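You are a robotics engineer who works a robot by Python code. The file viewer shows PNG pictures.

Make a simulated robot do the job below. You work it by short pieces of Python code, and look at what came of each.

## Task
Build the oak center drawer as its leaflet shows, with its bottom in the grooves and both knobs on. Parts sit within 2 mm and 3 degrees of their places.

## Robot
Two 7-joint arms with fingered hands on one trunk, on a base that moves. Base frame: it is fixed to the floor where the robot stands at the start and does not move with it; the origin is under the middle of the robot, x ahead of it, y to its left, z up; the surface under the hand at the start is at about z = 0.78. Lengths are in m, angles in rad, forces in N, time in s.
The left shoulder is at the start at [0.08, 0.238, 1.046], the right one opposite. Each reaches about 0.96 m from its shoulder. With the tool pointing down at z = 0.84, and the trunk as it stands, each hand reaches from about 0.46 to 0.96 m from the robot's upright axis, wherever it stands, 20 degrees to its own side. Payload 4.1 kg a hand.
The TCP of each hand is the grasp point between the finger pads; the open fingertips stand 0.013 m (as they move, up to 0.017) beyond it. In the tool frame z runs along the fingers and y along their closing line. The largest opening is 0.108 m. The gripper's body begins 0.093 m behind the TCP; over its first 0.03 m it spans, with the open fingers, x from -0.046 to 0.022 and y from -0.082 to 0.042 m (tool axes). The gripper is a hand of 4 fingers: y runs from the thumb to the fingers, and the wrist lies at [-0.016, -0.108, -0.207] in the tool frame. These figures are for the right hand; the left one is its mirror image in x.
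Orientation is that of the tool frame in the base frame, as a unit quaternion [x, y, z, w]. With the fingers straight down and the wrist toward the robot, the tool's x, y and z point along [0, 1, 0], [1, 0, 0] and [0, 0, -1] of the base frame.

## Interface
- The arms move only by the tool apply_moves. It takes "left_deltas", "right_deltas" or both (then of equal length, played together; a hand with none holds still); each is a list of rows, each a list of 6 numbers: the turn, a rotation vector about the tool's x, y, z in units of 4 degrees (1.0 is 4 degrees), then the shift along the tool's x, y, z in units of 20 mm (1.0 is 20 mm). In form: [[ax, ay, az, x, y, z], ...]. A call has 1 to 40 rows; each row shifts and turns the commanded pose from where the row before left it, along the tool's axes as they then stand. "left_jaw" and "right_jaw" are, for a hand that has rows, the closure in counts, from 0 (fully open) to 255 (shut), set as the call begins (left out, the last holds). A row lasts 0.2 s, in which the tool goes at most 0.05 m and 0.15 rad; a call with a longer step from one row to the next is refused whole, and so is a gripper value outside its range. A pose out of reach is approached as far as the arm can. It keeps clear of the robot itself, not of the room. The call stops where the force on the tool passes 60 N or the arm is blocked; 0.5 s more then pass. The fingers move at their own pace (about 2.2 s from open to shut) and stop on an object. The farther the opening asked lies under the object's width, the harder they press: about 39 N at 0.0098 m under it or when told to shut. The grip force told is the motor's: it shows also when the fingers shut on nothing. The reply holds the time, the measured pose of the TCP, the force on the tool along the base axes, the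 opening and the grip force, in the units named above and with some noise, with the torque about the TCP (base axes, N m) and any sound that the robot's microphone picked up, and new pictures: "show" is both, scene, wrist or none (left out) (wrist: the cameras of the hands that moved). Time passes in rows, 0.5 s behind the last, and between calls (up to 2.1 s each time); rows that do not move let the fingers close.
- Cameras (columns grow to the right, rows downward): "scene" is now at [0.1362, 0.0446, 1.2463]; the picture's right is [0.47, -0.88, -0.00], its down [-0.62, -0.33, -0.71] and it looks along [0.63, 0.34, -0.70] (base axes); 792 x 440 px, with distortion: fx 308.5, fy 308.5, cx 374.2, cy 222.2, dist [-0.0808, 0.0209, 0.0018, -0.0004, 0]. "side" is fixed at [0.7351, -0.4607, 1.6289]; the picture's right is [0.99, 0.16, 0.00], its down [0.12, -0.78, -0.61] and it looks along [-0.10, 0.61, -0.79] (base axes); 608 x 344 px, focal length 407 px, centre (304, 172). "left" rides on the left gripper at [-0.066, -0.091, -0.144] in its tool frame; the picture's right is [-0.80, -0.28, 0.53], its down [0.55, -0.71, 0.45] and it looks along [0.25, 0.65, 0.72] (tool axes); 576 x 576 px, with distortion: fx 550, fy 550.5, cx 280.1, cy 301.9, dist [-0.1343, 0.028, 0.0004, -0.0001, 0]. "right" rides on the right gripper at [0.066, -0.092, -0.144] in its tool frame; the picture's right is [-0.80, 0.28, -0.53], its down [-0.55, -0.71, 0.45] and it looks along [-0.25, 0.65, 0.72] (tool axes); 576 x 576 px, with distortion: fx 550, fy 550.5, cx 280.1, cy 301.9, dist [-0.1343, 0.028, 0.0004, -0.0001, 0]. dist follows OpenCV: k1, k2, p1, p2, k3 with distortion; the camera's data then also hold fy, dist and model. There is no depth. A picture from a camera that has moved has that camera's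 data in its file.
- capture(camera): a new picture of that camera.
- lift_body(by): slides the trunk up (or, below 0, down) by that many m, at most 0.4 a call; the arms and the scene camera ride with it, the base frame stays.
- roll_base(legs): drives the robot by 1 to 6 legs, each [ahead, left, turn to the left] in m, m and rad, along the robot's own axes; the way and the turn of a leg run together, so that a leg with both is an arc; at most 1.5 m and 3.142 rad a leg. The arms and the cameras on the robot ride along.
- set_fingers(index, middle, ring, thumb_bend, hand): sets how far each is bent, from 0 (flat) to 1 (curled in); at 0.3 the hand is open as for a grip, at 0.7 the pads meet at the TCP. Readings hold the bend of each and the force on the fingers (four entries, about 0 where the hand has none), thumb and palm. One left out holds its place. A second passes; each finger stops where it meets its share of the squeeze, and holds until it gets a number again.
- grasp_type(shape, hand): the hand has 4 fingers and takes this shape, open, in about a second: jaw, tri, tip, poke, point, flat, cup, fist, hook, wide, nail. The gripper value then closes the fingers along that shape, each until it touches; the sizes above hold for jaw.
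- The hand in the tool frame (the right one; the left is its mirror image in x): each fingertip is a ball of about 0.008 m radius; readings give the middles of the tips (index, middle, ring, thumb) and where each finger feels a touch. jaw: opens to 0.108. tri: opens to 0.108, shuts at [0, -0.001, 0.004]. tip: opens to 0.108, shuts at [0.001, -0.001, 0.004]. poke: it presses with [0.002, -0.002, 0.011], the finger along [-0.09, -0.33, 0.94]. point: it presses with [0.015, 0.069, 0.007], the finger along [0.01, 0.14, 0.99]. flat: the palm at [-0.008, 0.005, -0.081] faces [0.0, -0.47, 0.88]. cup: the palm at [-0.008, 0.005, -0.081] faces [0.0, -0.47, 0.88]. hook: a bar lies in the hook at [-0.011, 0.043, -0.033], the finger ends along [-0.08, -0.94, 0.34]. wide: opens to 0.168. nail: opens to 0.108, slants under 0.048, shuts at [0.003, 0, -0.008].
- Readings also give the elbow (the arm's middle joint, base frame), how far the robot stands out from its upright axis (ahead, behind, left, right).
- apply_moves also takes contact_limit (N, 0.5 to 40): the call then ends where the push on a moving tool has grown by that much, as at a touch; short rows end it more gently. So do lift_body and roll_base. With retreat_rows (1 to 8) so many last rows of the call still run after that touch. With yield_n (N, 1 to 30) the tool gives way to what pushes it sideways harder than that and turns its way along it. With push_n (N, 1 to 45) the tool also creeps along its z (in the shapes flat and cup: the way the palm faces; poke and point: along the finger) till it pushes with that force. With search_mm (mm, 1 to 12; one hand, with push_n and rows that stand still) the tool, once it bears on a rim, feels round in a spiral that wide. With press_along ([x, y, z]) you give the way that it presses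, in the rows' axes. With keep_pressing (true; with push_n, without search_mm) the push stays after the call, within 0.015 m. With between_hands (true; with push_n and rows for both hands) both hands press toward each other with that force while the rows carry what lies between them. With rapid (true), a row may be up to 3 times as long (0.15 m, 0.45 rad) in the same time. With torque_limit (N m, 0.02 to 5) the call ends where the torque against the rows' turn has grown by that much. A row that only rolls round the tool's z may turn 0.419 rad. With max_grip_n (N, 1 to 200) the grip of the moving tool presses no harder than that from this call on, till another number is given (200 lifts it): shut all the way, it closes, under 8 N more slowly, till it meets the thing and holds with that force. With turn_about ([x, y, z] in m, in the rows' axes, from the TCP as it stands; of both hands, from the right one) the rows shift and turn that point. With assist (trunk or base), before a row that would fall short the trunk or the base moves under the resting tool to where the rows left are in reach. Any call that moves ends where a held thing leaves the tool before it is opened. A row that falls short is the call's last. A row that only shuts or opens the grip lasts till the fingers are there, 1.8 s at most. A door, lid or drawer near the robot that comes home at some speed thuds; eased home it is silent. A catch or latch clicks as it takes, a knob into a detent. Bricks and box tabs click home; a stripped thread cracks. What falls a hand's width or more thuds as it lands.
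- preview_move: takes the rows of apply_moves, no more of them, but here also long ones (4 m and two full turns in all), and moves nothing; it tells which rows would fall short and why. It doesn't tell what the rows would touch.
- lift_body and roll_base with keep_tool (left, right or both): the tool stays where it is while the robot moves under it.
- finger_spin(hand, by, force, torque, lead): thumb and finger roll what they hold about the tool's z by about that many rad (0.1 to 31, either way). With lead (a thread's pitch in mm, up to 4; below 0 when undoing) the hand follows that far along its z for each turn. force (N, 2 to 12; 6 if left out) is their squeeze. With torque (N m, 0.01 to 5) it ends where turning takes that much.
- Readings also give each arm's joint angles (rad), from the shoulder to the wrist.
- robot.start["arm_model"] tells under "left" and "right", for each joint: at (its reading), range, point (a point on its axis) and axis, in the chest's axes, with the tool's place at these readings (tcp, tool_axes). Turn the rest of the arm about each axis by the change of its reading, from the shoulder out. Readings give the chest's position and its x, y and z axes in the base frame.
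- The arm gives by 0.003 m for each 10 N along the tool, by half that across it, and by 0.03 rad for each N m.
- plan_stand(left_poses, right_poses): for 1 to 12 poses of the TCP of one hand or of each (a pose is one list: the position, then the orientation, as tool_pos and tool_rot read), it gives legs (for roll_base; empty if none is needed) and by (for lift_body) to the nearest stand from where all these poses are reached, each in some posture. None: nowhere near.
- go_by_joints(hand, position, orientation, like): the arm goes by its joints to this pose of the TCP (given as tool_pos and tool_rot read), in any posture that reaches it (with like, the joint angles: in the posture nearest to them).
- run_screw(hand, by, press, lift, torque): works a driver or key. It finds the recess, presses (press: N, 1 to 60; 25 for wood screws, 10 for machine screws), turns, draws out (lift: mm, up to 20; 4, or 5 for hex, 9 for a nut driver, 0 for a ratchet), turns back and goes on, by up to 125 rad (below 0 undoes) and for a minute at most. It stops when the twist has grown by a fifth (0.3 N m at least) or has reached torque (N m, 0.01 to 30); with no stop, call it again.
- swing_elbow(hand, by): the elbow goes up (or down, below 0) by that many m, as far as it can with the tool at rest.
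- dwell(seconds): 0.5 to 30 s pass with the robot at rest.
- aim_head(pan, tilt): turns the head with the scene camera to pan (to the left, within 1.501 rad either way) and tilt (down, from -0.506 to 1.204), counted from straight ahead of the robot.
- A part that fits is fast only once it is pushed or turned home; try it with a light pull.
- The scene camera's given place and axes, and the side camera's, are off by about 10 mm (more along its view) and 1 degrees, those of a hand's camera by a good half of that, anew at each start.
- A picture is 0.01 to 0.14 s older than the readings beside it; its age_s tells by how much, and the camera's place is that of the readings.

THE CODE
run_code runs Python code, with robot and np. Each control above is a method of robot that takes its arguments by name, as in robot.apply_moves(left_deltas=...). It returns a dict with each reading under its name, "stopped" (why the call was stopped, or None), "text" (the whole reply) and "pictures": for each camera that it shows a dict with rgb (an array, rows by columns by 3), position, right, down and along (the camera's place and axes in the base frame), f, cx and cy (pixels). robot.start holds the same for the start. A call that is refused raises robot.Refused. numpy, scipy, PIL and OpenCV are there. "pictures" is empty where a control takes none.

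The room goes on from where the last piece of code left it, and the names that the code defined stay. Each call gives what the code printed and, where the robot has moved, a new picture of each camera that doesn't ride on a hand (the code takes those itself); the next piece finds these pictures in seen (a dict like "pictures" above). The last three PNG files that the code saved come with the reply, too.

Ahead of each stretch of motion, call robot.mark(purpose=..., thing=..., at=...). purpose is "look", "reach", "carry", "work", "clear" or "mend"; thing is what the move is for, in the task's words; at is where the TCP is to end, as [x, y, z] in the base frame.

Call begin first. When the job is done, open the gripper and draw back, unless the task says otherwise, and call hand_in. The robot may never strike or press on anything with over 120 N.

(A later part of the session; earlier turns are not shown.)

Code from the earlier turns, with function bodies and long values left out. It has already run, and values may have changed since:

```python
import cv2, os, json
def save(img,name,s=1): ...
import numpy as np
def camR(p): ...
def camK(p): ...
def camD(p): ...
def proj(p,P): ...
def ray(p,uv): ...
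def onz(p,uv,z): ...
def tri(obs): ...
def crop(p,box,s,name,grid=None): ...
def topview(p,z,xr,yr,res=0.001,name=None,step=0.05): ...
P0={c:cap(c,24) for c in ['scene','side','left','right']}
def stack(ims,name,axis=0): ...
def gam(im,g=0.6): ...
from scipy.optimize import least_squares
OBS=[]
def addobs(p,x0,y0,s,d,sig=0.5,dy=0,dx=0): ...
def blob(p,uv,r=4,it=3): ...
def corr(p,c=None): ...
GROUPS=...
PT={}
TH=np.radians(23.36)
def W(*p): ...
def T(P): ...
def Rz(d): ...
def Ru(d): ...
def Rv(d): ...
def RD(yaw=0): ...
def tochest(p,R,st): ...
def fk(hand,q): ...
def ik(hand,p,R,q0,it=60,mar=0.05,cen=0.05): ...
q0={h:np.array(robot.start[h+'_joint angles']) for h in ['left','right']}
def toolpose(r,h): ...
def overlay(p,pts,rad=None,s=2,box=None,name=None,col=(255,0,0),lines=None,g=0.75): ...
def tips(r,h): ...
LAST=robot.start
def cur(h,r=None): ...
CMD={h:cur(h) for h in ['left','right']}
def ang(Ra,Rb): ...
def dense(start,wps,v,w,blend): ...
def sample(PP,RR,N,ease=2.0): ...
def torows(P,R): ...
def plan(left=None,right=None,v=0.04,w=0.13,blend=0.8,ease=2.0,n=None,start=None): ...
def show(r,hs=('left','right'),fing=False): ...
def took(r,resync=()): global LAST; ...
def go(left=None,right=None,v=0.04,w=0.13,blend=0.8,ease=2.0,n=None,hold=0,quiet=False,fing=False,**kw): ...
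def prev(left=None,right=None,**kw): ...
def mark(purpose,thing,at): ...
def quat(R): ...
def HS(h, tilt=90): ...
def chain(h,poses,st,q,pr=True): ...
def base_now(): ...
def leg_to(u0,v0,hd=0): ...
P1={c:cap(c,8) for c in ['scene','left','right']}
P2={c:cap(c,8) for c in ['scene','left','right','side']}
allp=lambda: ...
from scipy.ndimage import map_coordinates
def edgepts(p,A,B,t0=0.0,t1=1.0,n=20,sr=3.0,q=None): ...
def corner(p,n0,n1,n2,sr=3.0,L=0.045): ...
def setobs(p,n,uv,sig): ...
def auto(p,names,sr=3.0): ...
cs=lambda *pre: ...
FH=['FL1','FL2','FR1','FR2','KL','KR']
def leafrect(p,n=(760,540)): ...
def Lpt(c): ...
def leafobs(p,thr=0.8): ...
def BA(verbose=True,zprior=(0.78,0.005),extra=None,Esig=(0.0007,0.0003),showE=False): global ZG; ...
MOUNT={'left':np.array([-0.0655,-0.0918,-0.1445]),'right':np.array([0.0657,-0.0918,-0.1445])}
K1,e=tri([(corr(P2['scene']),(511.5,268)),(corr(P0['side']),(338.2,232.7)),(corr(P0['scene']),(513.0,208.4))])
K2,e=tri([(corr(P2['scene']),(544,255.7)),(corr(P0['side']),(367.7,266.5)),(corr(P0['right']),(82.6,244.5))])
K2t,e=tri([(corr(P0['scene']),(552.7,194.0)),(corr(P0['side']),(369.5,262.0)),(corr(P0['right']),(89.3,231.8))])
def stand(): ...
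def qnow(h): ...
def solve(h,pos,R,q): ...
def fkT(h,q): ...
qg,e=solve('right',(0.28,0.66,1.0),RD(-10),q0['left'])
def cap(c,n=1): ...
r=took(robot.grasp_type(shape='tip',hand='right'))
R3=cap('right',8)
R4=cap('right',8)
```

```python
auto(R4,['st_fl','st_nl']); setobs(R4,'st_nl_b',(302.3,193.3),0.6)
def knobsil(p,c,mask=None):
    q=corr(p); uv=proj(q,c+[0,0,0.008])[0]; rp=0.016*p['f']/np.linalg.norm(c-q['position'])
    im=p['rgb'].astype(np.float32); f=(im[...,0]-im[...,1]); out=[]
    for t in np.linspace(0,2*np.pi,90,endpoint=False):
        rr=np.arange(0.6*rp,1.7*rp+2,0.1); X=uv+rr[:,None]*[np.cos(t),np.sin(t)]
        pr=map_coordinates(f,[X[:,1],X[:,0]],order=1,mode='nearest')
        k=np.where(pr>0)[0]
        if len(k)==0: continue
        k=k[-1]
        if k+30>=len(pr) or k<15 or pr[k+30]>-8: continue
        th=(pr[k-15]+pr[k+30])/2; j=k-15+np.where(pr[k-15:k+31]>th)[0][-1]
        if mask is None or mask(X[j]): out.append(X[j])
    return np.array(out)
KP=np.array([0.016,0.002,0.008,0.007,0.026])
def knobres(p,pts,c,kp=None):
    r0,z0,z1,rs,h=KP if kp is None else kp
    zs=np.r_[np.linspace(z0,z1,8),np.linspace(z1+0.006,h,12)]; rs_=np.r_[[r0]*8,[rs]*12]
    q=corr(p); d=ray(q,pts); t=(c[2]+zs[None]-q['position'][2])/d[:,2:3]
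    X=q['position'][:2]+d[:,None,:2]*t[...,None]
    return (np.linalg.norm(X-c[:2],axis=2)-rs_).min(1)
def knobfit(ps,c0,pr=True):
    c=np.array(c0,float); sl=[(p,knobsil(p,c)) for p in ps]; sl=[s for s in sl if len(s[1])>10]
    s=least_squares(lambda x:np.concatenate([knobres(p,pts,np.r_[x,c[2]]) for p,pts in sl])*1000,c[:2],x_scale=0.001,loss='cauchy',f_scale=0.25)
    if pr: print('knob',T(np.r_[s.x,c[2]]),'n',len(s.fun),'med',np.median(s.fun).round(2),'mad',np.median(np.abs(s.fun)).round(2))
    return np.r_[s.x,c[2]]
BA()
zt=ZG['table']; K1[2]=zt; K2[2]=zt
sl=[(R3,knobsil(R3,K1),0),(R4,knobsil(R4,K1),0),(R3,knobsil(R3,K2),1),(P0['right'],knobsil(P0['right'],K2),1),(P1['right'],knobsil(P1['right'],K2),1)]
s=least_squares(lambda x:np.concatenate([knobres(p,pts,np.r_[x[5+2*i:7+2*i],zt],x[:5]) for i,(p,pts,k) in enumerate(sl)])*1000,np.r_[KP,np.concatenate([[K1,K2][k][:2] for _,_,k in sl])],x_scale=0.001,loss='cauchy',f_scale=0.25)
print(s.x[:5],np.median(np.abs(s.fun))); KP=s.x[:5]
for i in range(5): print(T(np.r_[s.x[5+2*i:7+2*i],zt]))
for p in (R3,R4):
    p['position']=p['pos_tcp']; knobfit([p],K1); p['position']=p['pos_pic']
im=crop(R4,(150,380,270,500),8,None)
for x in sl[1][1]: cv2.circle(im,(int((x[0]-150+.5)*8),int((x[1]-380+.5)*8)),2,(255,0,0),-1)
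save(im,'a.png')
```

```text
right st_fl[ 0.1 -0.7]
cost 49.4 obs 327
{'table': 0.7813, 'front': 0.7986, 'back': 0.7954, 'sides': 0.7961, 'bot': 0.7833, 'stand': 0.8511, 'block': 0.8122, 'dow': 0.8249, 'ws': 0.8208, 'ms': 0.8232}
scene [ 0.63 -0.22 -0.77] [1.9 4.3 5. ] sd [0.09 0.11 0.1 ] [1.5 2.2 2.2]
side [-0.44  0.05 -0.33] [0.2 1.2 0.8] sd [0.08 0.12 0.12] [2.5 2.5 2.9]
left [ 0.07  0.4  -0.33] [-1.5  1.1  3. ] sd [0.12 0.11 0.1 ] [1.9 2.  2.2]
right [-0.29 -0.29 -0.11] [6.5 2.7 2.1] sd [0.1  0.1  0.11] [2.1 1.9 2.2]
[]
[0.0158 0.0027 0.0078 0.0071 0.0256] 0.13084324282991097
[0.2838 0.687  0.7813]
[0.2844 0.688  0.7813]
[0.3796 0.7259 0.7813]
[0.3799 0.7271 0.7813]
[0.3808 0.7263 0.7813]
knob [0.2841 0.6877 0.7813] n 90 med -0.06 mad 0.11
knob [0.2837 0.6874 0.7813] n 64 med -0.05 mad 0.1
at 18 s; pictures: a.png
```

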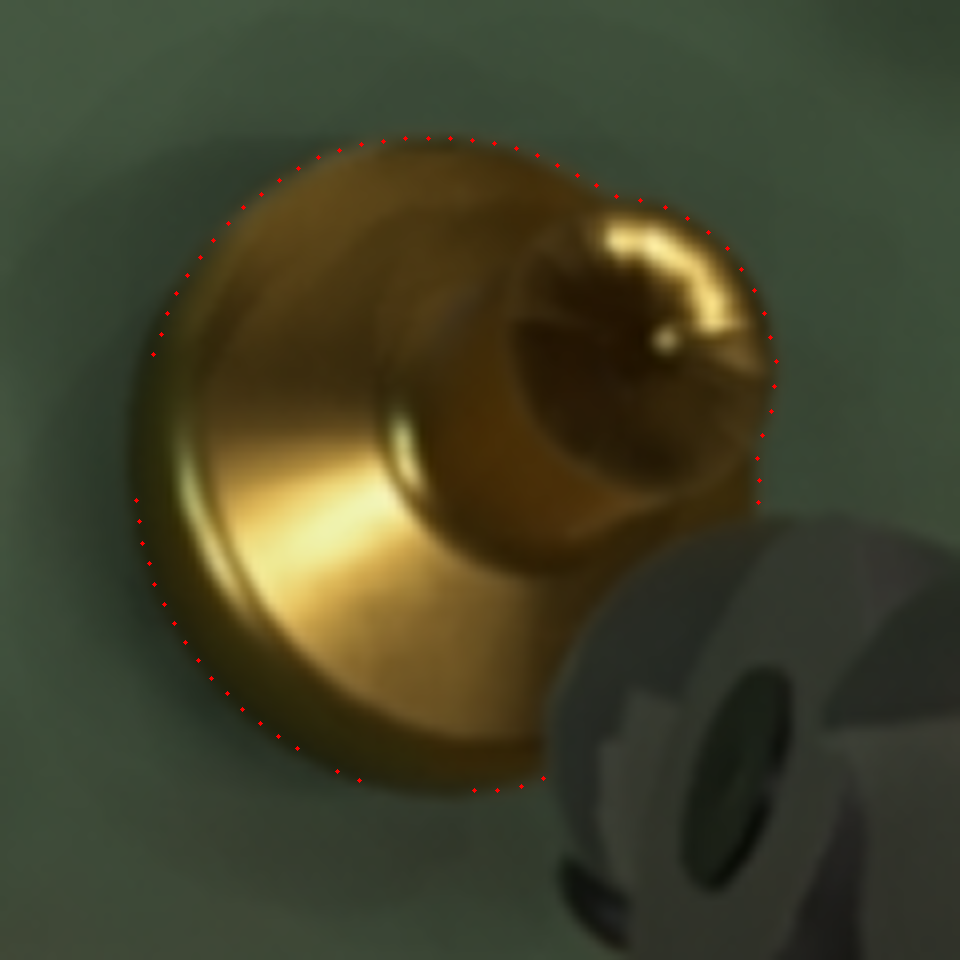

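```python
go(right=[(0.2839,0.6878,0.8055)],v=0.012,ease=1,quiet=True)
go(right=[(None,None)],n=3,right_jaw=255,max_grip_n=12,fing=True)
R5=cap('right',8); print(R5['dm'])
overlay(R5,list(tips(LAST,'right')[[0,3]]),0.008,s=4,box=(170,290,400,520),name='a.png');
```

```text
right p [0.2833 0.6872 0.8048] d(mm) [-0.6 -0.6 -0.7] dR [-0.3  0.  -0.1] F [-0.3 -0.3 -0.2] M [-0.01 -0.01 -0.01] w 0.0117 g 11.9
   ff [10.6, 0.0, 0.1, 0.0, 10.6, 0.0] tips [[0.0026, 0.0105, 0.0038], [-0.0086, -0.0043, -0.0565], [-0.0271, -0.0067, -0.0658], [0.0004, -0.014, 0.0034]] bend [0.68, 0.97, 0.99, 0.65]
  | left_mean force: [-0.05, -0.09, -0.11] | right_mean force: [-0.01, -0.26, -0.07] | right_touch: [[0.0003, 0.006, 0.0037], -, -, [0.0011, -0.0075, 0.0032]] | right joints allow a turn about the tool's z of: [1.571, -4.363]
[  65.8  -90.5 -145.2]
at 21 s; pictures: scene, side, a.png
```

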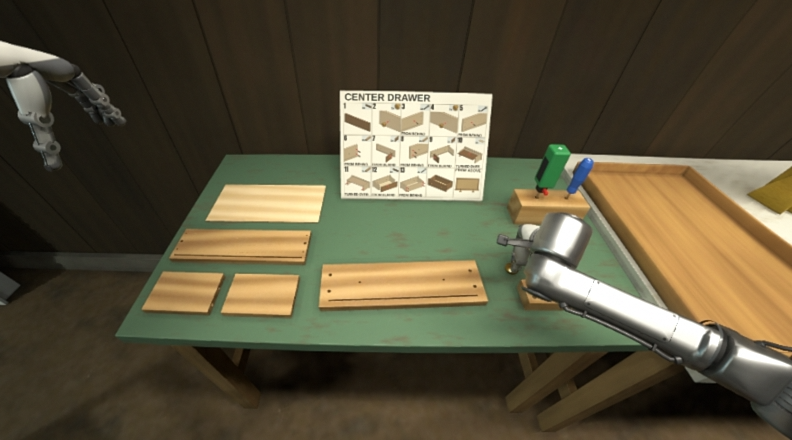

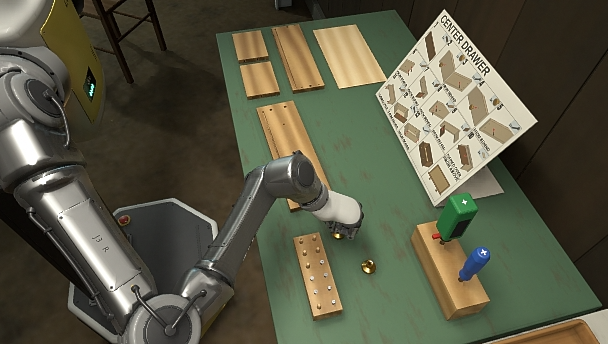

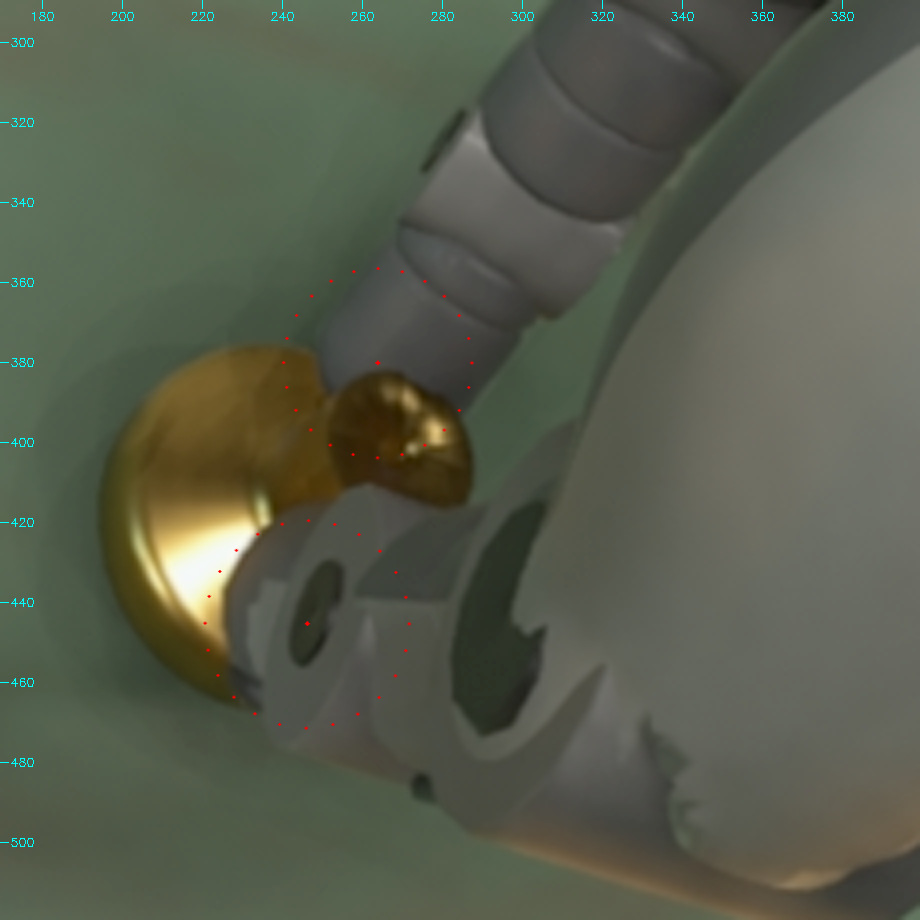

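```python
def usepos(p,w=0.75):
    if 'pos_tcp' in p: p['position']=w*p['pos_tcp']+(1-w)*p['pos_pic']
    return p
_cap=cap
def cap(c,n=1): return usepos(_cap(c,n))
usepos(R5); k=knobfit([R5],W(0.2839,0.6878,zt)); p,R=cur('right'); print('in tool',(T(k)-p)@R)
mark('carry','knob',(-0.095,0.765,0.805))
go(right=[(0.2839,0.690,0.85),((0.1,0.76,0.86),RD(5)),((-0.095,0.765,0.845),RD(25)),(-0.095,0.765,0.812)],v=0.035,quiet=True)
go(right=[(-0.095,0.765,0.8045)],v=0.004,ease=0,contact_limit=3,fing=True)
R6=cap('right',8); print(R6['dm'])
k=knobfit([R6],W(-0.095,0.765,zt)); p,R=cur('right'); print('in tool',(T(k)-p)@R)
overlay(R6,allp(),s=2,name='a.png');
```

```text
knob [0.2826 0.6865 0.7813] n 45 med 0.05 mad 0.12
in tool [ 0.0005 -0.0008  0.0235]
right p [-0.0938  0.7638  0.8041] d(mm) [ 1.2 -1.2 -0.4] dR [-0.2 -0.1  0.1] F [-0.2 -0.4  0.8] M [ 0.02 -0.02  0.  ] w 0.0112 g 11.5
   ff [10.6, 0.0, 0.0, 0.0, 11.0, 0.0] tips [[0.0026, 0.0105, 0.0038], [-0.0087, -0.0033, -0.0627], [-0.0272, -0.0045, -0.071], [0.0004, -0.014, 0.0034]] bend [0.68, 1.0, 1.0, 0.65]
  | right_touch: [[0.0013, 0.0065, 0.0043], -, -, [0.0003, -0.0078, 0.0027]] | right joints allow a turn about the tool's z of: [1.745, -1.92]
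[  66.2  -90.3 -144.8]
knob [-0.0945  0.7629  0.7813] n 32 med -0.04 mad 0.08
in tool [ 0.001  -0.0005  0.0228]
at 26 s; pictures: scene, side, a.png
```

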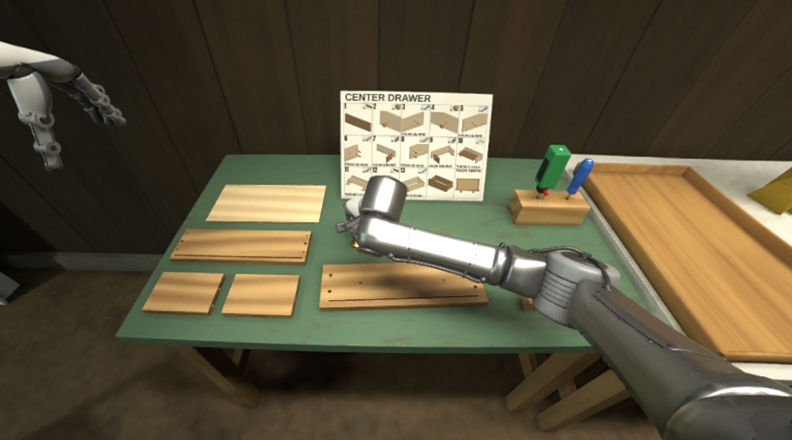

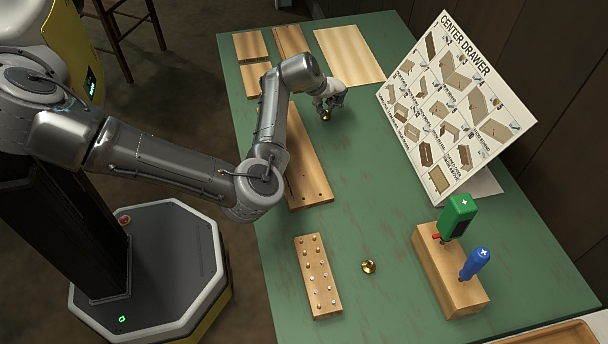

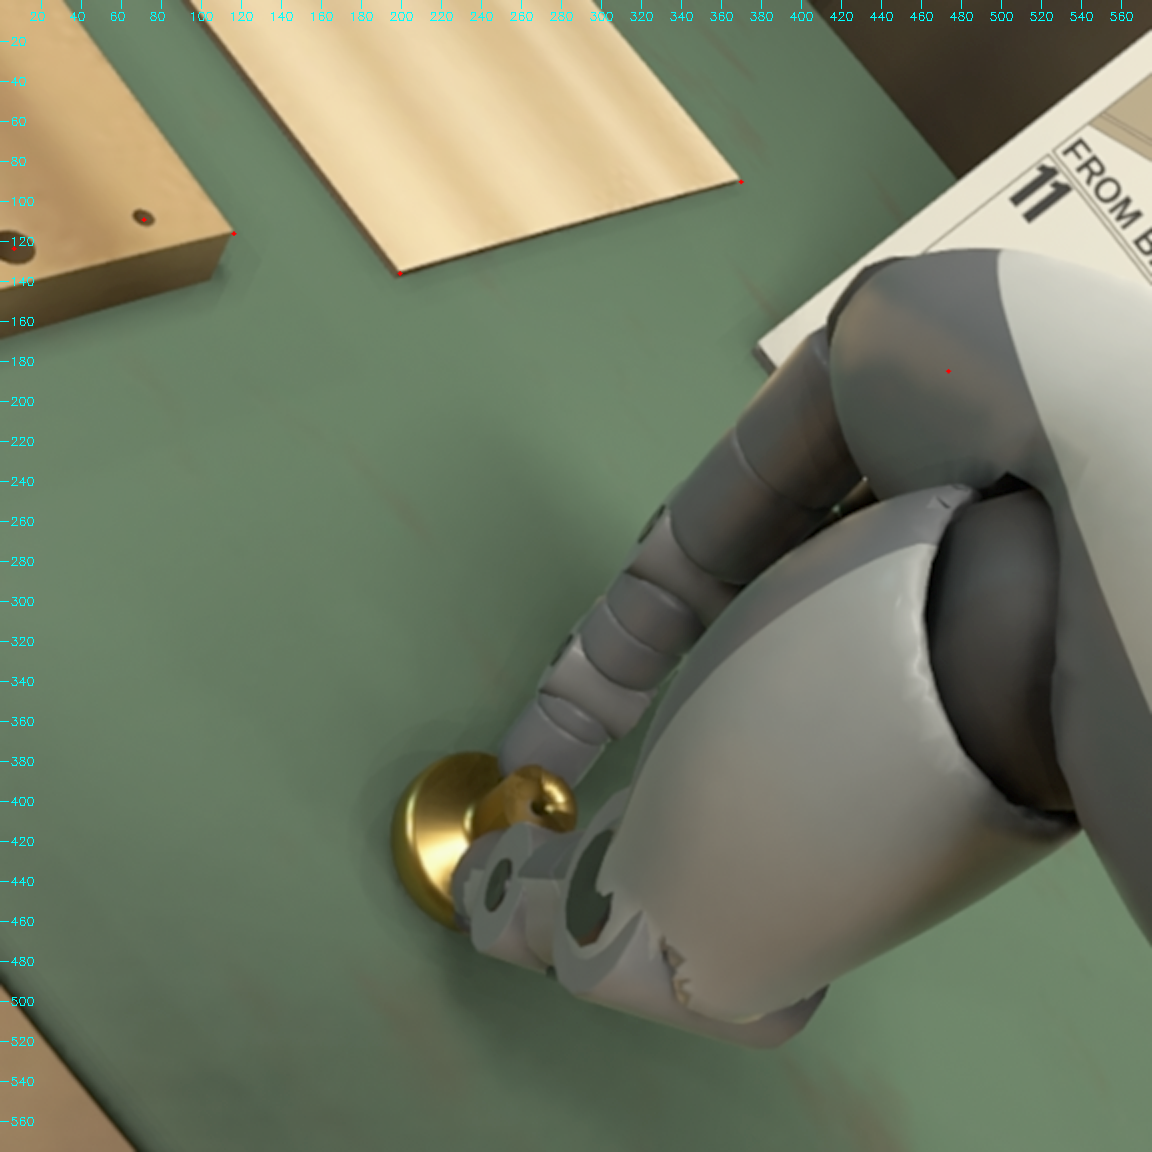

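```python
auto(R6,['bk_sRf','bk_fr','bot_nr','bot_fr'])
mark('clear','knob',(-0.095,0.765,0.84))
go(right=[(None,None)],n=3,right_jaw=180,quiet=True)
R6b=cap('right',8); print(R6b['dm']); show(LAST,['right'])
KLs=knobfit([R6b],W(-0.0945,0.763,zt))
mark('reach','knob',(0.3796,0.726,0.805))
go(right=[(-0.095,0.765,0.86),((0.15,0.74,0.88),RD(15)),((0.3796,0.7262,0.87),RD(0)),(0.3796,0.7262,0.835)],v=0.04)
R7=cap('right',8); print(R7['dm'])
K2=knobfit([R7],K2)
overlay(R7,allp(),s=2,name='a.png');
```

```text
right bk_sRf[-0.3 -0.9] bk_fr[-0.5 -1.4] bot_nr[-0.3 -1. ] bot_fr[-0.5 -1.7]
[  66.3  -90.3 -144.8]
right p [-0.0935  0.7638  0.8038] d(mm) [ 1.5 -1.2 -0.7] dR [-0.2 -0.1  0.1] F [ 0.9 -0.   0.3] M [ 0.01  0.01 -0.04] w 0.0322 g 0.1
  | left_mean force: [0.19, 0.0, -0.2] | right_mean force: [-0.01, 0.1, 0.36] | right joints allow a turn about the tool's z of: [1.745, -1.92]
knob [-0.0939  0.7631  0.7813] n 48 med 0.0 mad 0.12
right p [0.3799 0.7245 0.8346] d(mm) [ 0.3 -1.7 -0.4] dR [ 0.2 -0.   0.1] F [ 0.9 -0.3  0.2] M [ 0.04 -0.02  0.02] w 0.0326 g 0.0
  | right joints allow a turn about the tool's z of: [2.269, -3.491]
[  66.4  -91.  -144.2]
knob [0.3801 0.7262 0.7813] n 67 med 0.01 mad 0.09
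at 33 s; pictures: scene, side, a.png
```

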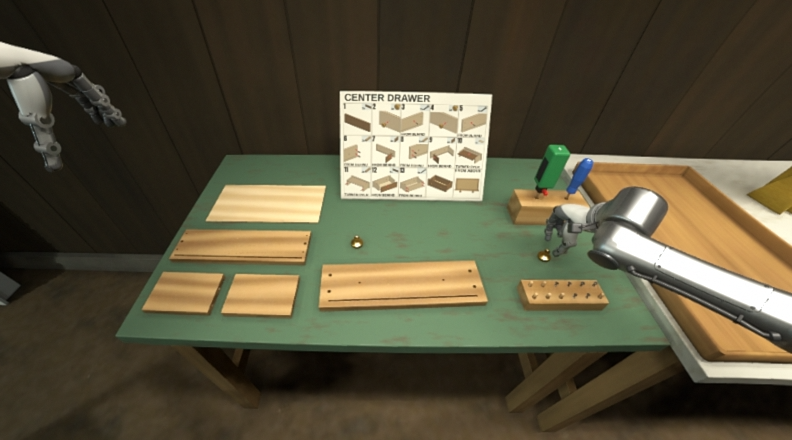

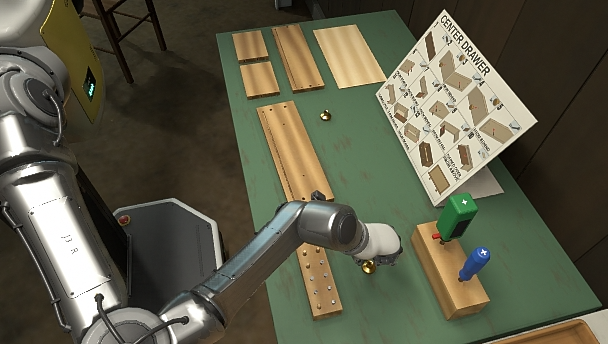

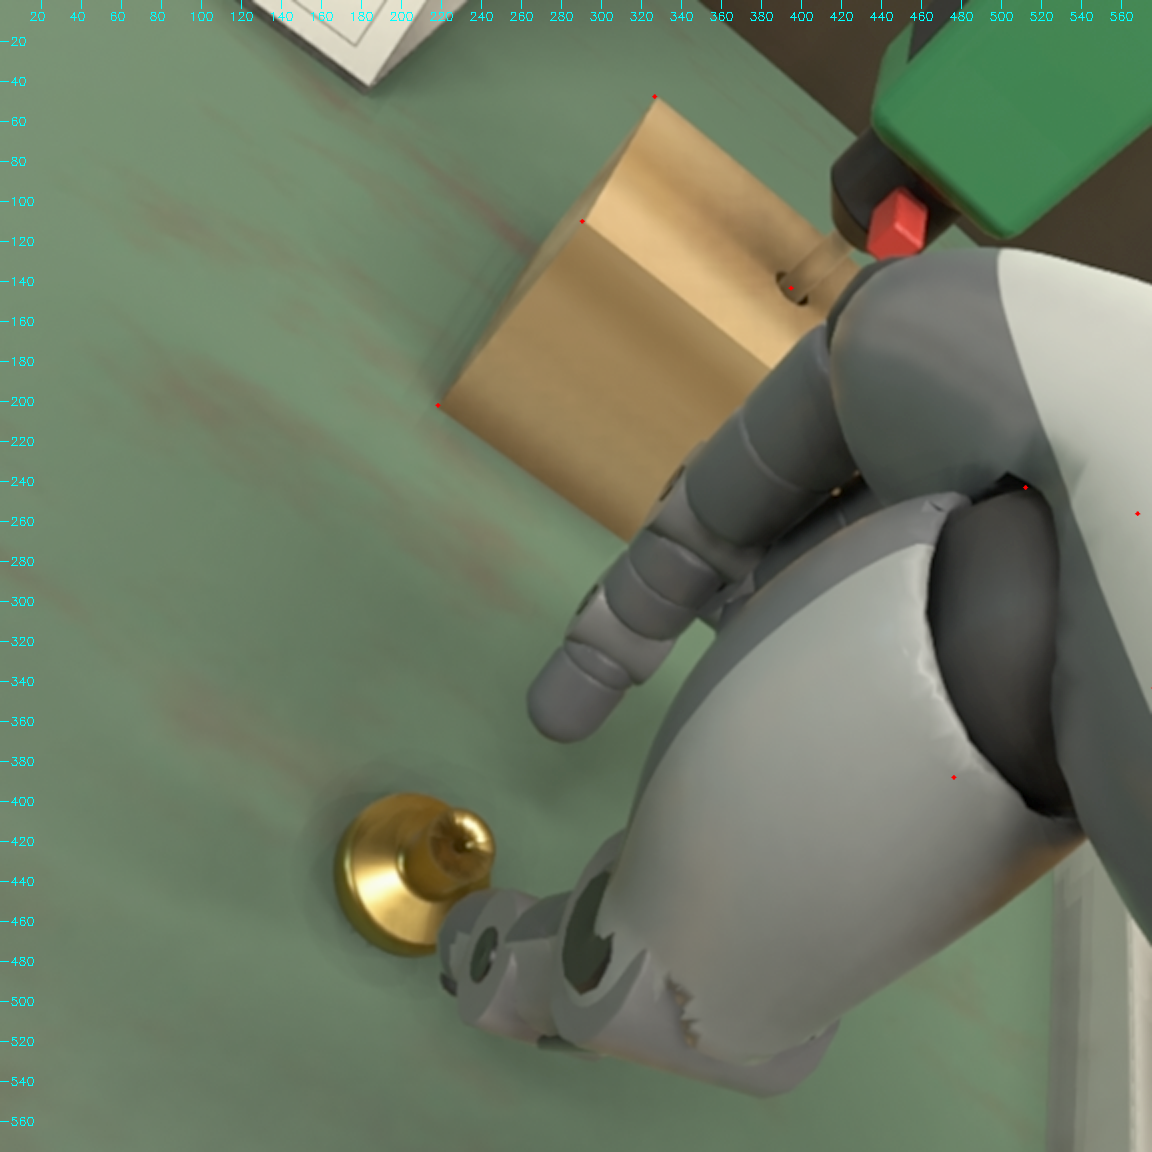

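```python
auto(R7,['st_fl','st_nl']); setobs(R7,'st_nl_b',(218.0,202.6),0.6)
def knobobs(p,n,c,sig=0.3):
    k=knobfit([p],c,False); X=k+[0,0,0.007]; setobs(p,n,proj(corr(p),X)[0],sig); PT.setdefault(n,X)
for p in (R3,R4,P0['side'],P0['scene'],P2['scene']): knobobs(p,'k1',K1)
for p in (R3,R7,P0['right'],P1['right'],P0['side'],P0['scene'],P2['scene']): knobobs(p,'k2',K2)
SC7=cap('scene',16); SD7=cap('side',16)
for p in (R6b,SC7,SD7): knobobs(p,'kL',KLs)
auto(R6b,['bk_sRf','bk_fr','bot_nr','bot_fr']); auto(SC7,FH+cs('fr','bk','A','B','bot'),2); leafobs(SC7)
GROUPS['knob']=['k1','k2','kL']
def allpics(): return list({id(o[0]):o[0] for o in OBS}.values())
for w in (1,0.5,0):
    for p in allpics(): usepos(p,w)
    print('w',w); BA(w!=0.5)
for n in ['k1','k2','kL','KL','KR']: print(n,T(PT[n]))
print(np.linalg.norm(PT['KL']-PT['KR']),np.linalg.norm(PT['FL1']-PT['FR1']),np.linalg.norm(PT['FL1']-PT['FL2']),np.linalg.norm(PT['FR1']-PT['FR2']))
```

```text
right st_fl[1.5 0. ] st_nl[1.2 0. ]
right bk_sRf[-0.2 -0.8] bk_fr[-0.3 -1.2] bot_nr[-0.1 -0.9] bot_fr[-0.4 -1.5]
scene FL1[ 0.1 -0.1] FL2[0.  0.2] FR1[0.  0.1] FR2[-0. -0.] KL[-0.   0.4] KR[0.2 0.4] fr_fl[-0.1 -0.2] fr_fr[-0.   0.3] fr_nl[ 0.1 -0.2] fr_nr[0.2 0.3] bk_fl[-0. -0.] bk_fr[-0.2  0.1] bk_nl[0. 0.] bk_nr[-0.   0.1] A_fl[-0. -0.] A_fr[-0.1  0.1] A_nl[ 0.  -0.1] A_nr[ 0. -0.] B_fl[-0.   0.1] B_fr[-0.1 -0.2] B_nl[0. 0.] B_nr[-0.1  0.1] bot_fl[ 0.2 -0.1] bot_fr[ 0.1 -0.1] bot_nl[-0.1 -0. ] bot_nr[-0.  -0.1]
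scene 17
w 1
cost 75.8 obs 396
{'table': 0.78, 'front': 0.7979, 'back': 0.7946, 'sides': 0.7956, 'bot': 0.7826, 'stand': 0.8498, 'block': 0.811, 'dow': 0.8239, 'ws': 0.8195, 'ms': 0.8217, 'knob': 0.7873}
scene [ 0.62 -0.31 -0.68] [4.2 4.3 5.3] sd [0.08 0.08 0.06] [1.1 2.1 1.9]
side [-0.36  0.09 -0.27] [-0.   3.8  0.7] sd [0.07 0.09 0.09] [1.9 2.1 2.4]
left [-0.14  0.54 -0.21] [-3.4 -2.1  2.4] sd [0.1  0.1  0.07] [1.7 1.6 2. ]
right [-0.35 -0.34 -0.02] [7.2 3.2 3.2] sd [0.07 0.06 0.07] [1.6 1.4 2. ]
[]
w 0.5
cost 64.8 obs 396
w 0
cost 65.7 obs 396
{'table': 0.7819, 'front': 0.7993, 'back': 0.7962, 'sides': 0.797, 'bot': 0.7845, 'stand': 0.8516, 'block': 0.8127, 'dow': 0.8255, 'ws': 0.8212, 'ms': 0.8235, 'knob': 0.789}
scene [ 0.66 -0.21 -0.71] [1.7 4.9 4. ] sd [0.08 0.08 0.06] [1.1 2.1 1.9]
side [-0.41  0.12 -0.29] [-2.4  1.4  0.5] sd [0.07 0.09 0.09] [1.9 2.1 2.4]
left [ 0.1   0.37 -0.27] [-1.1  1.2  1.7] sd [0.1  0.1  0.07] [1.7 1.6 2. ]
right [-0.28 -0.23 -0.02] [6.  4.  0.6] sd [0.07 0.06 0.07] [1.6 1.4 2. ]
[]
k1 [0.2837 0.6858 0.7889]
k2 [0.3795 0.7246 0.789 ]
kL [-0.0938  0.7618  0.7891]
KL [-0.0813  0.6347  0.7992]
KR [0.1084 0.6448 0.7994]
0.18996573365996927 0.3250025319610663 0.042902040235056935 0.04287499667067194
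at 33 s; pictures: none, as the robot has not moved
```

```python
def usepos(p,w=0.4):
    if 'pos_tcp' in p: p['position']=w*p['pos_tcp']+(1-w)*p['pos_pic']
    return p
for p in allpics(): usepos(p)
BA(False); zt=ZG['table']; print(zt,T(PT['k2']),T(PT['kL']))
k=T(PT['k2'])
go(right=[(k[0]+0.0005,k[1]+0.0008,0.8055)],v=0.012,ease=1,quiet=True)
go(right=[(None,None)],n=3,right_jaw=255,fing=True)
R8=cap('right',8); kk=knobfit([R8],np.r_[PT['k2'][:2],zt]); print('in tool (cmd)',(T(kk)-CMD['right'][0])@CMD['right'][1])
mark('carry','knob',(0.095,0.765,0.805))
go(right=[(k[0],k[1],0.85),((0.24,0.755,0.86),RD(12)),((0.095,0.765,0.845),RD(25)),(0.095,0.765,0.8075)],v=0.03,fing=True)
R9=cap('right',8); kk=knobfit([R9],W(0.095,0.763,zt+0.002)); print(R9['dm'])
SC9=cap('scene',16); SD9=cap('side',16)
for p in (SC9,SD9): knobfit([p],np.r_[PT['kL'][:2],zt]); knobfit([p],kk)
overlay(R9,allp(),s=2,name='a.png');
```

```text
cost 64.0 obs 396
0.7811964775547853 [0.3801 0.7252 0.7883] [-0.0934  0.7625  0.7884]
right p [0.381  0.7247 0.8045] d(mm) [ 0.4 -1.3 -1. ] dR [ 0.2 -0.   0.1] F [ 0.4  0.2 -0.1] M [ 0.02 -0.03  0.03] w 0.0089 g 12.3
   ff [11.2, 0.0, 0.1, 0.0, 11.2, 0.0] tips [[0.0013, 0.0105, 0.0047], [-0.0096, -0.0043, -0.056], [-0.0268, -0.0065, -0.0654], [-0.0004, -0.0153, 0.0027]] bend [0.67, 0.97, 0.99, 0.65]
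  | left_mean force: [-0.04, -0.07, -0.05] | right_mean force: [0.14, -0.15, -0.1] | right_touch: [[0.0009, 0.005, 0.0041], -, -, [-0.0005, -0.0085, 0.0042]] | right joints allow a turn about the tool's z of: [2.269, -3.491]
knob [0.3792 0.7226 0.7812] n 35 med -0.04 mad 0.07
in tool (cmd) [ 0.0014 -0.0035  0.0243]
right p [0.0945 0.7644 0.8079] d(mm) [-0.5 -0.6  0.4] dR [-0.2 -0.   0.1] F [-1.4  0.8 -0.2] M [-0.02  0.02 -0.04] w 0.0074 g 11.9
   ff [11.8, 0.0, 0.0, 0.0, 11.8, 0.1] tips [[0.0013, 0.0105, 0.0047], [-0.0089, -0.0034, -0.0629], [-0.0265, -0.0047, -0.0709], [-0.0001, -0.0149, 0.003]] bend [0.67, 1.0, 1.0, 0.65]
  | right_touch: [[0.0004, 0.0041, 0.0052], -, -, [0.0, -0.0087, 0.0031]] | right joints allow a turn about the tool's z of: [1.396, -3.491]
knob [0.0953 0.7632 0.7832] n 37 med 0.07 mad 0.1
[  64.8  -89.5 -145.1]
knob [-0.0939  0.7627  0.7812] n 75 med -0.07 mad 0.25
knob [0.0953 0.7613 0.7832] n 66 med 0.45 mad 0.54
Traceback (most recent call last):
  File "code22", line 15, in <module>
    for p in (SC9,SD9): knobfit([p],np.r_[PT['kL'][:2],zt]); knobfit([p],kk)
                        ~~~~~~~^^^^^^^^^^^^^^^^^^^^^^^^^^^^
  File "code17", line 25, in knobfit
    s=least_squares(lambda x:np.concatenate([knobres(p,pts,np.r_[x,c[2]]) for p,pts in sl])*1000,c[:2],x_scale=0.001,loss='cauchy',f_scale=0.25)
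  File "code17", line 25, in <lambda>
    s=least_squares(lambda x:np.concatenate([knobres(p,pts,np.r_[x,c[2]]) for p,pts in sl])*1000,c[:2],x_scale=0.001,loss='cauchy',f_scale=0.25)
                             ~~~~~~~~~~~~~~^^^^^^^^^^^^^^^^^^^^^^^^^^^^^^^^^^^^^^^^^^^^^^^^
ValueError: need at least one array to concatenate
at 40 s; pictures: scene, side
```

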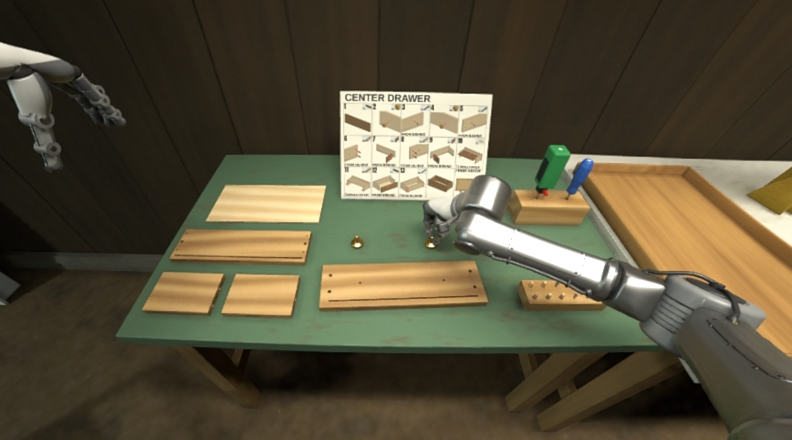

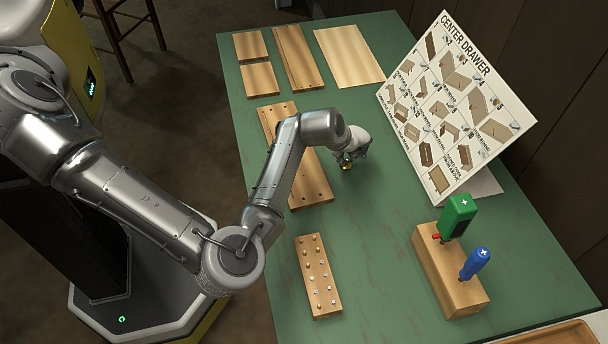

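```python
go(right=[(0.0958,0.765,0.8045)],v=0.002,ease=0,contact_limit=3)
mark('clear','knob',(0.095,0.765,0.85))
go(right=[(None,None)],n=3,right_jaw=180,quiet=True)
R10=cap('right',8); show(LAST,['right']); KRs=knobfit([R10],W(0.096,0.763,zt)); print(R10['dm'])
knobfit([R6b],np.r_[PT['kL'][:2],zt])
print(T(PT['drv']),T(PT['st_h1']))
stack([overlay(P1['right'],[PT['drv'],PT['st_h1']],s=6,box=(60,50,180,200)),overlay(P0['side'],[PT['drv'],PT['st_h1']],s=12,box=(420,185,490,255))],'a.png',1);
```

```text
right p [0.0941 0.7634 0.8056] d(mm) [-1.7 -1.6  1.1] dR [-0.2 -0.   0.1] F [-0.2  0.4 -0.8] M [0.03 0.01 0.  ] w 0.0074 g 12.3
  | right_touch: [[0.0011, 0.0047, 0.0049], -, -, [0.0004, -0.0091, 0.003]] | right joints allow a turn about the tool's z of: [1.396, -3.491]
right p [0.0959 0.7647 0.8052] d(mm) [ 0.1 -0.3  0.7] dR [-0.2  0.1  0.1] F [-0.3 -0.7  0.2] M [0.02 0.01 0.  ] w 0.0346 g 0.1
  | left_mean force: [-0.19, -0.05, 0.01] | right_mean force: [0.03, 0.05, 0.0] | right joints allow a turn about the tool's z of: [1.396, -3.491]
knob [0.0958 0.762  0.7812] n 49 med 0.04 mad 0.09
[  66.8  -91.6 -144.9]
knob [-0.0934  0.7628  0.7812] n 50 med 0.02 mad 0.11
[0.3903 0.8761 1.0067] [0.3912 0.8777 0.851 ]
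at 42 s; pictures: scene, side, a.png
```

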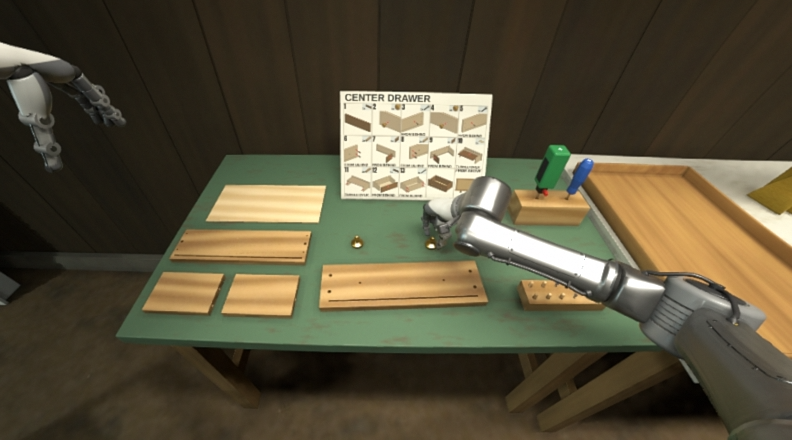

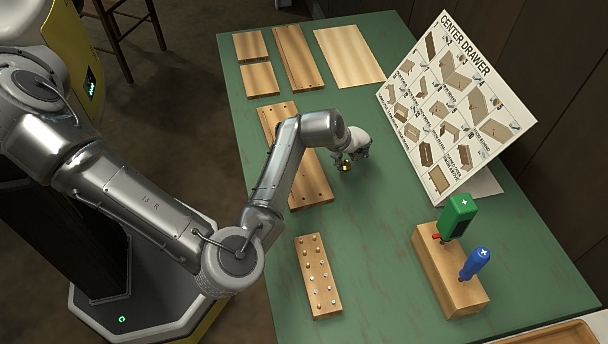

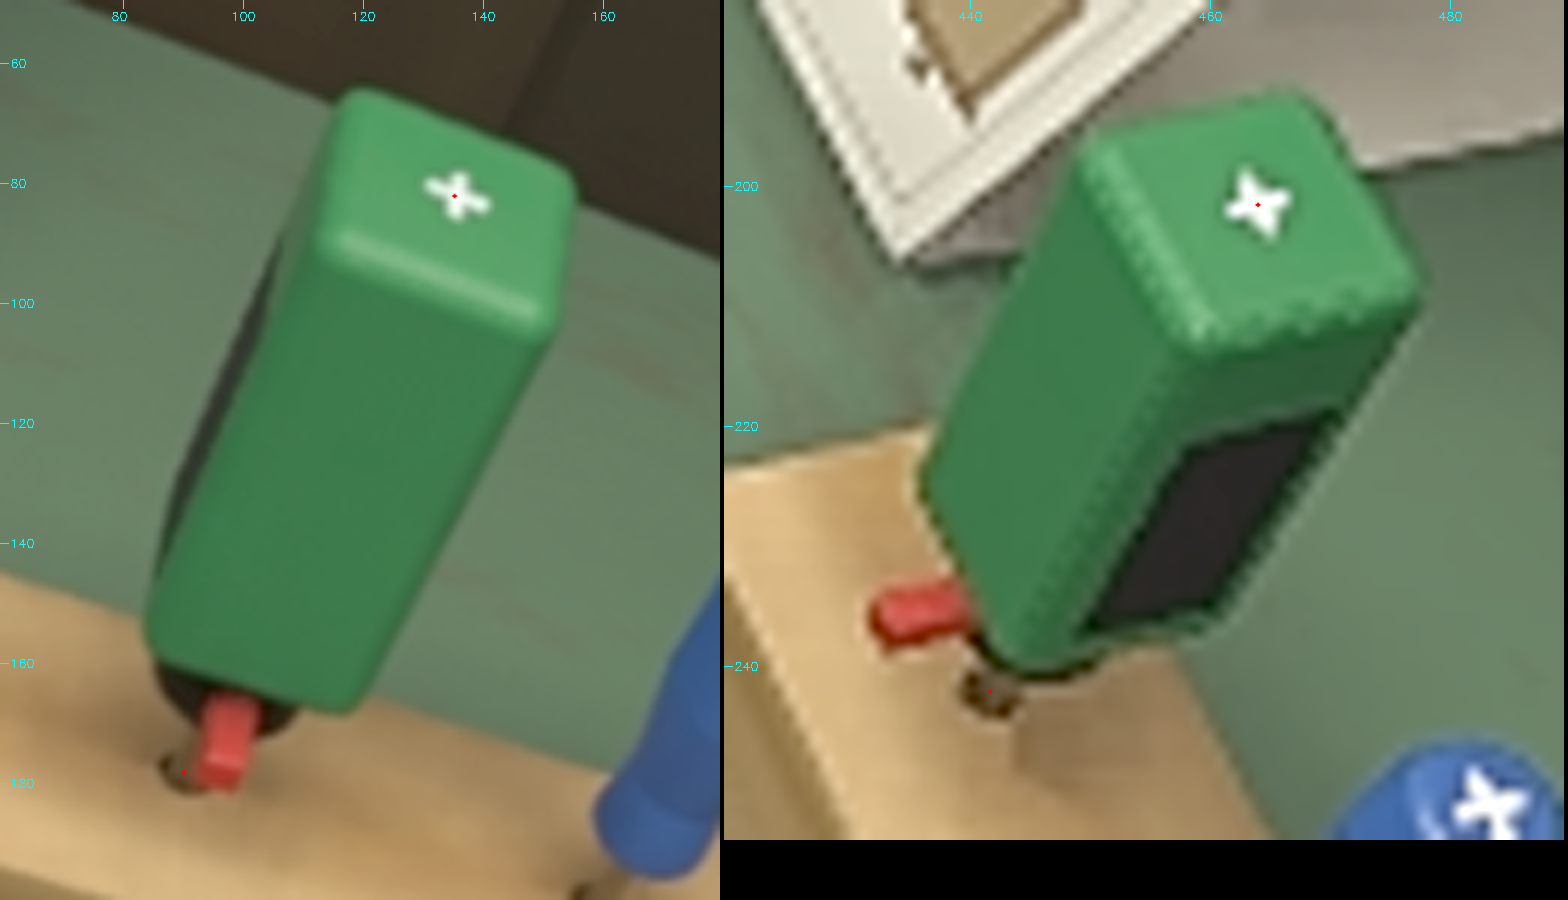

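```python
mark('reach','electric driver',(0.39,0.876,0.95))
go(right=[(0.0958,0.765,0.87),((0.24,0.78,1.03),RD(10)),((0.36,0.85,1.06),RD(0)),(0.388,0.876,1.045)],v=0.04,quiet=True)
r=took(robot.grasp_type(shape='jaw',hand='right')); show(r,['right'],True)
R11=cap('right',8); SC11=cap('scene',24); SD11=cap('side',24)
for p in (SC11,SD11):
    for c in (PT['kL'],KRs):
        try: knobfit([p],np.r_[c[:2],zt])
        except Exception as e: print('hidden')
overlay(R11,allp(),s=2,name='a.png');
```

```text
right p [0.3893 0.8769 1.0463] d(mm) [1.3 0.9 1.3] dR [ 0.1 -0.1  0.2] F [-0.8 -0.5 -0.3] M [ 0.04 -0.03 -0.02] w 0.0997 g 0.0
   ff [0.1, 0.0, 0.0, 0.1, 0.1, 0.0] tips [[0.0077, 0.0607, 0.0039], [-0.0098, 0.0545, 0.0034], [-0.0283, 0.0507, 0.0019], [-0.0064, -0.0597, 0.0019]] bend [0.31, 0.36, 0.38, 0.24]
knob [-0.0938  0.7621  0.7812] n 79 med 0.0 mad 0.37
knob [0.0957 0.7616 0.7812] n 86 med 0.12 mad 0.29
knob [-0.0954  0.762   0.7812] n 37 med -0.31 mad 0.38
hidden
at 47 s; pictures: scene, side, a.png
```

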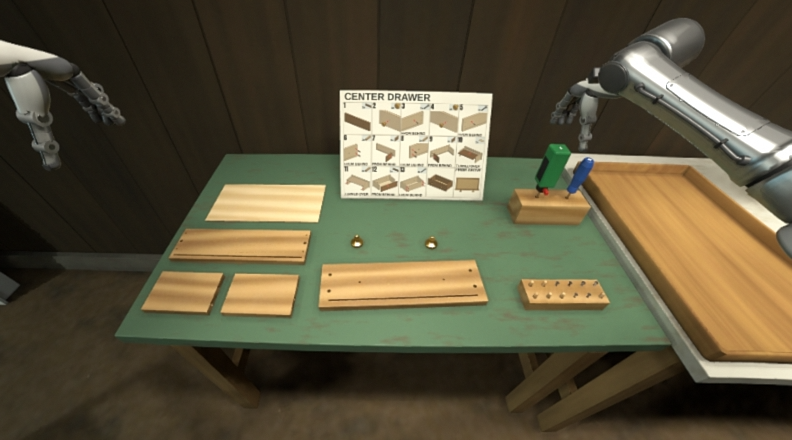

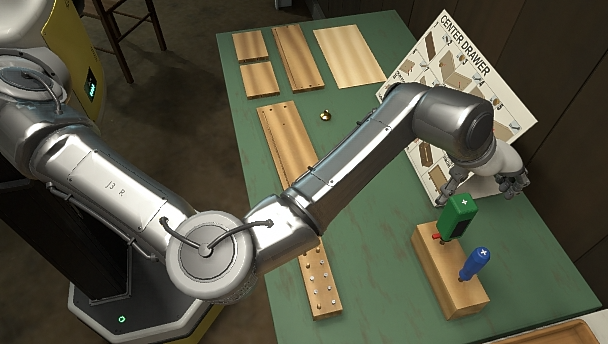

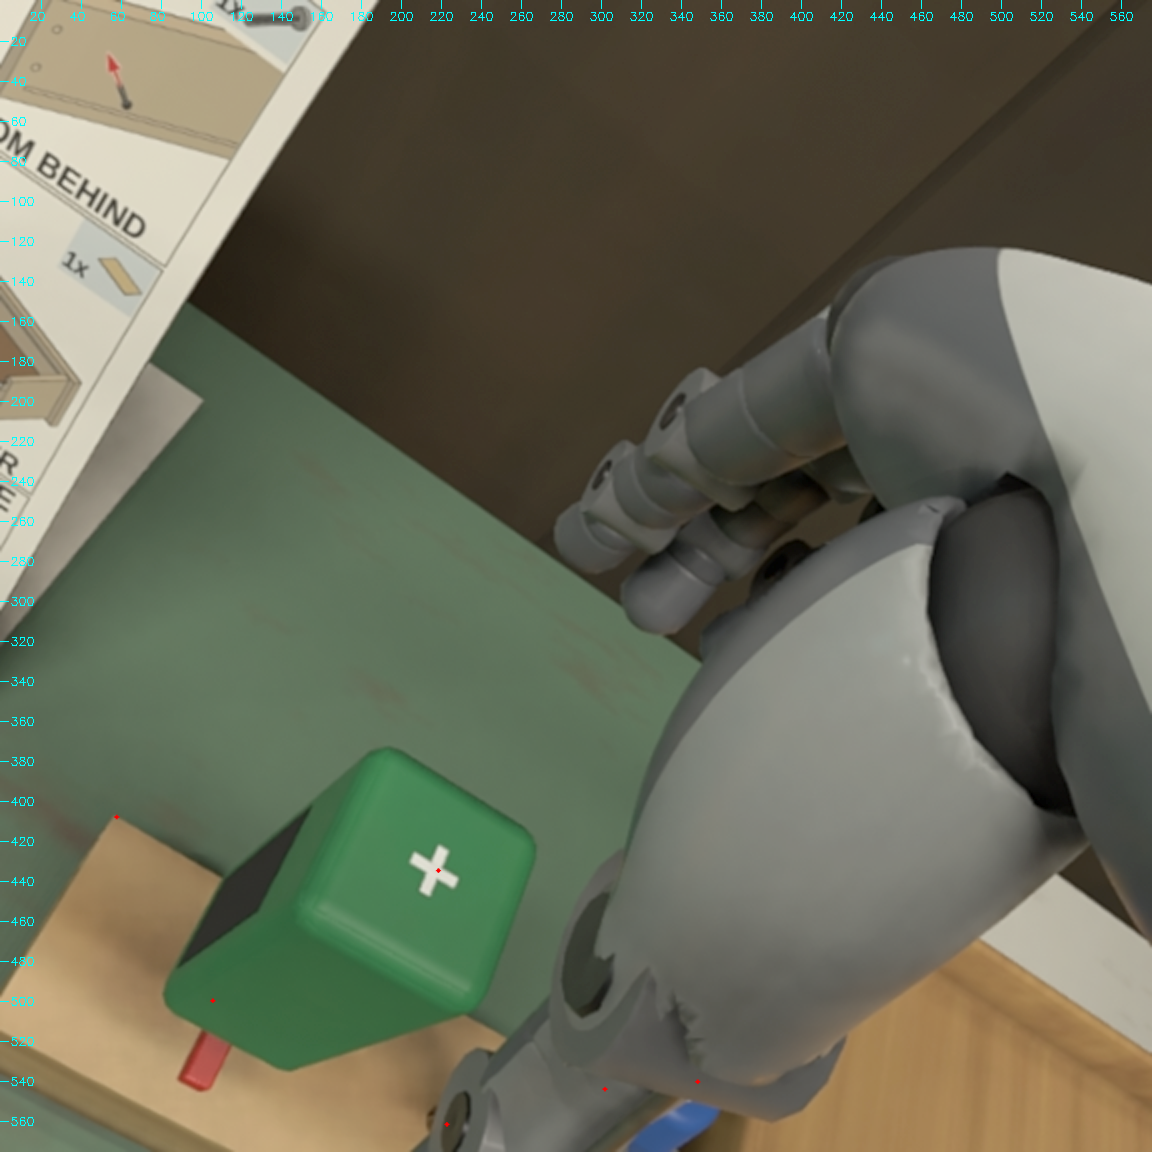

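```python
setobs(R11,'drv',(216.3,434.6),0.4); auto(R11,['st_fl']); knobobs(SC11,'kL',np.r_[PT['kL'][:2],zt]); knobobs(SC11,'kR',KRs); knobobs(R10,'kR',KRs); GROUPS['knob'].append('kR')
auto(SC11,FH+cs('fr','bk','A','B','bot'),2); leafobs(SC11); BA(False)
print([T(x) for x in onz(corr(R11),[(192,372),(268,420),(237,506),(146,457)],1.003)]); d=T(PT['drv']); print(d,T(PT['st_h1']),T(PT['kL']),T(PT['kR']))
DRVP=np.array([d[0]-0.008,d[1]+0.0008,0.948])
go(right=[(DRVP[0],DRVP[1],1.02),(DRVP[0],DRVP[1],0.965)],v=0.015,ease=1,right_jaw=60,max_grip_n=200,quiet=True)
r=go(right=[DRVP],v=0.005,ease=0,contact_limit=4,fing=True)
```

```text
right 
scene FL1[-0.1  0. ] FL2[-0.1  0.1] FR1[0. 0.] FR2[0.1 0.2] KL[-0.1  0.2] KR[0.1 0.2] fr_fl[-0.2  0. ] fr_fr[-0.   0.1] fr_nl[-0.   0.3] fr_nr[-0.  -0.2] bk_fl[-0.2  0.1] bk_fr[-0.1 -0.1] bk_nl[ 0.1 -0.3] bk_nr[-0.1  0.4] A_fl[ 0.1 -0.3] A_fr[-0.1 -0.1] A_nl[-0.2  0.2] A_nr[-0.2 -0. ] B_fl[-0.1  0.3] B_fr[-0.2  0.2] B_nl[-0.2  0.2] B_nr[-0.2  0.6] bot_fl[0.1 0. ] bot_fr[ 0.2 -0.1] bot_nl[-0.1  0.1] bot_nr[-0.2  0.2]
scene 17
cost 71.3 obs 443
[array([0.3709, 0.8954, 1.003 ]), array([0.4086, 0.8951, 1.003 ]), array([0.4087, 0.8566, 1.003 ]), array([0.3695, 0.856 , 1.003 ])]
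[0.3894 0.8759 1.0064] [0.3907 0.8776 0.8511] [-0.0936  0.7623  0.7886] [0.0955 0.7617 0.7885]
right p [0.3816 0.8776 0.9466] d(mm) [ 0.2  0.9 -1.4] dR [ 0.1 -0.1  0.2] F [ 0.4 -0.4 -0.5] M [ 0.02 -0.01  0.  ] w 0.0831 g 0.0
   ff [0.0, 0.1, 0.0, 0.0, 0.0, 0.0] tips [[0.0088, 0.0488, 0.0049], [-0.01, 0.0489, 0.003], [-0.0283, 0.0497, 0.0007], [-0.0061, -0.049, 0.0037]] bend [0.39, 0.4, 0.39, 0.4]
  | right joints allow a turn about the tool's z of: [1.92, -1.047]
at 50 s; pictures: scene, side
```

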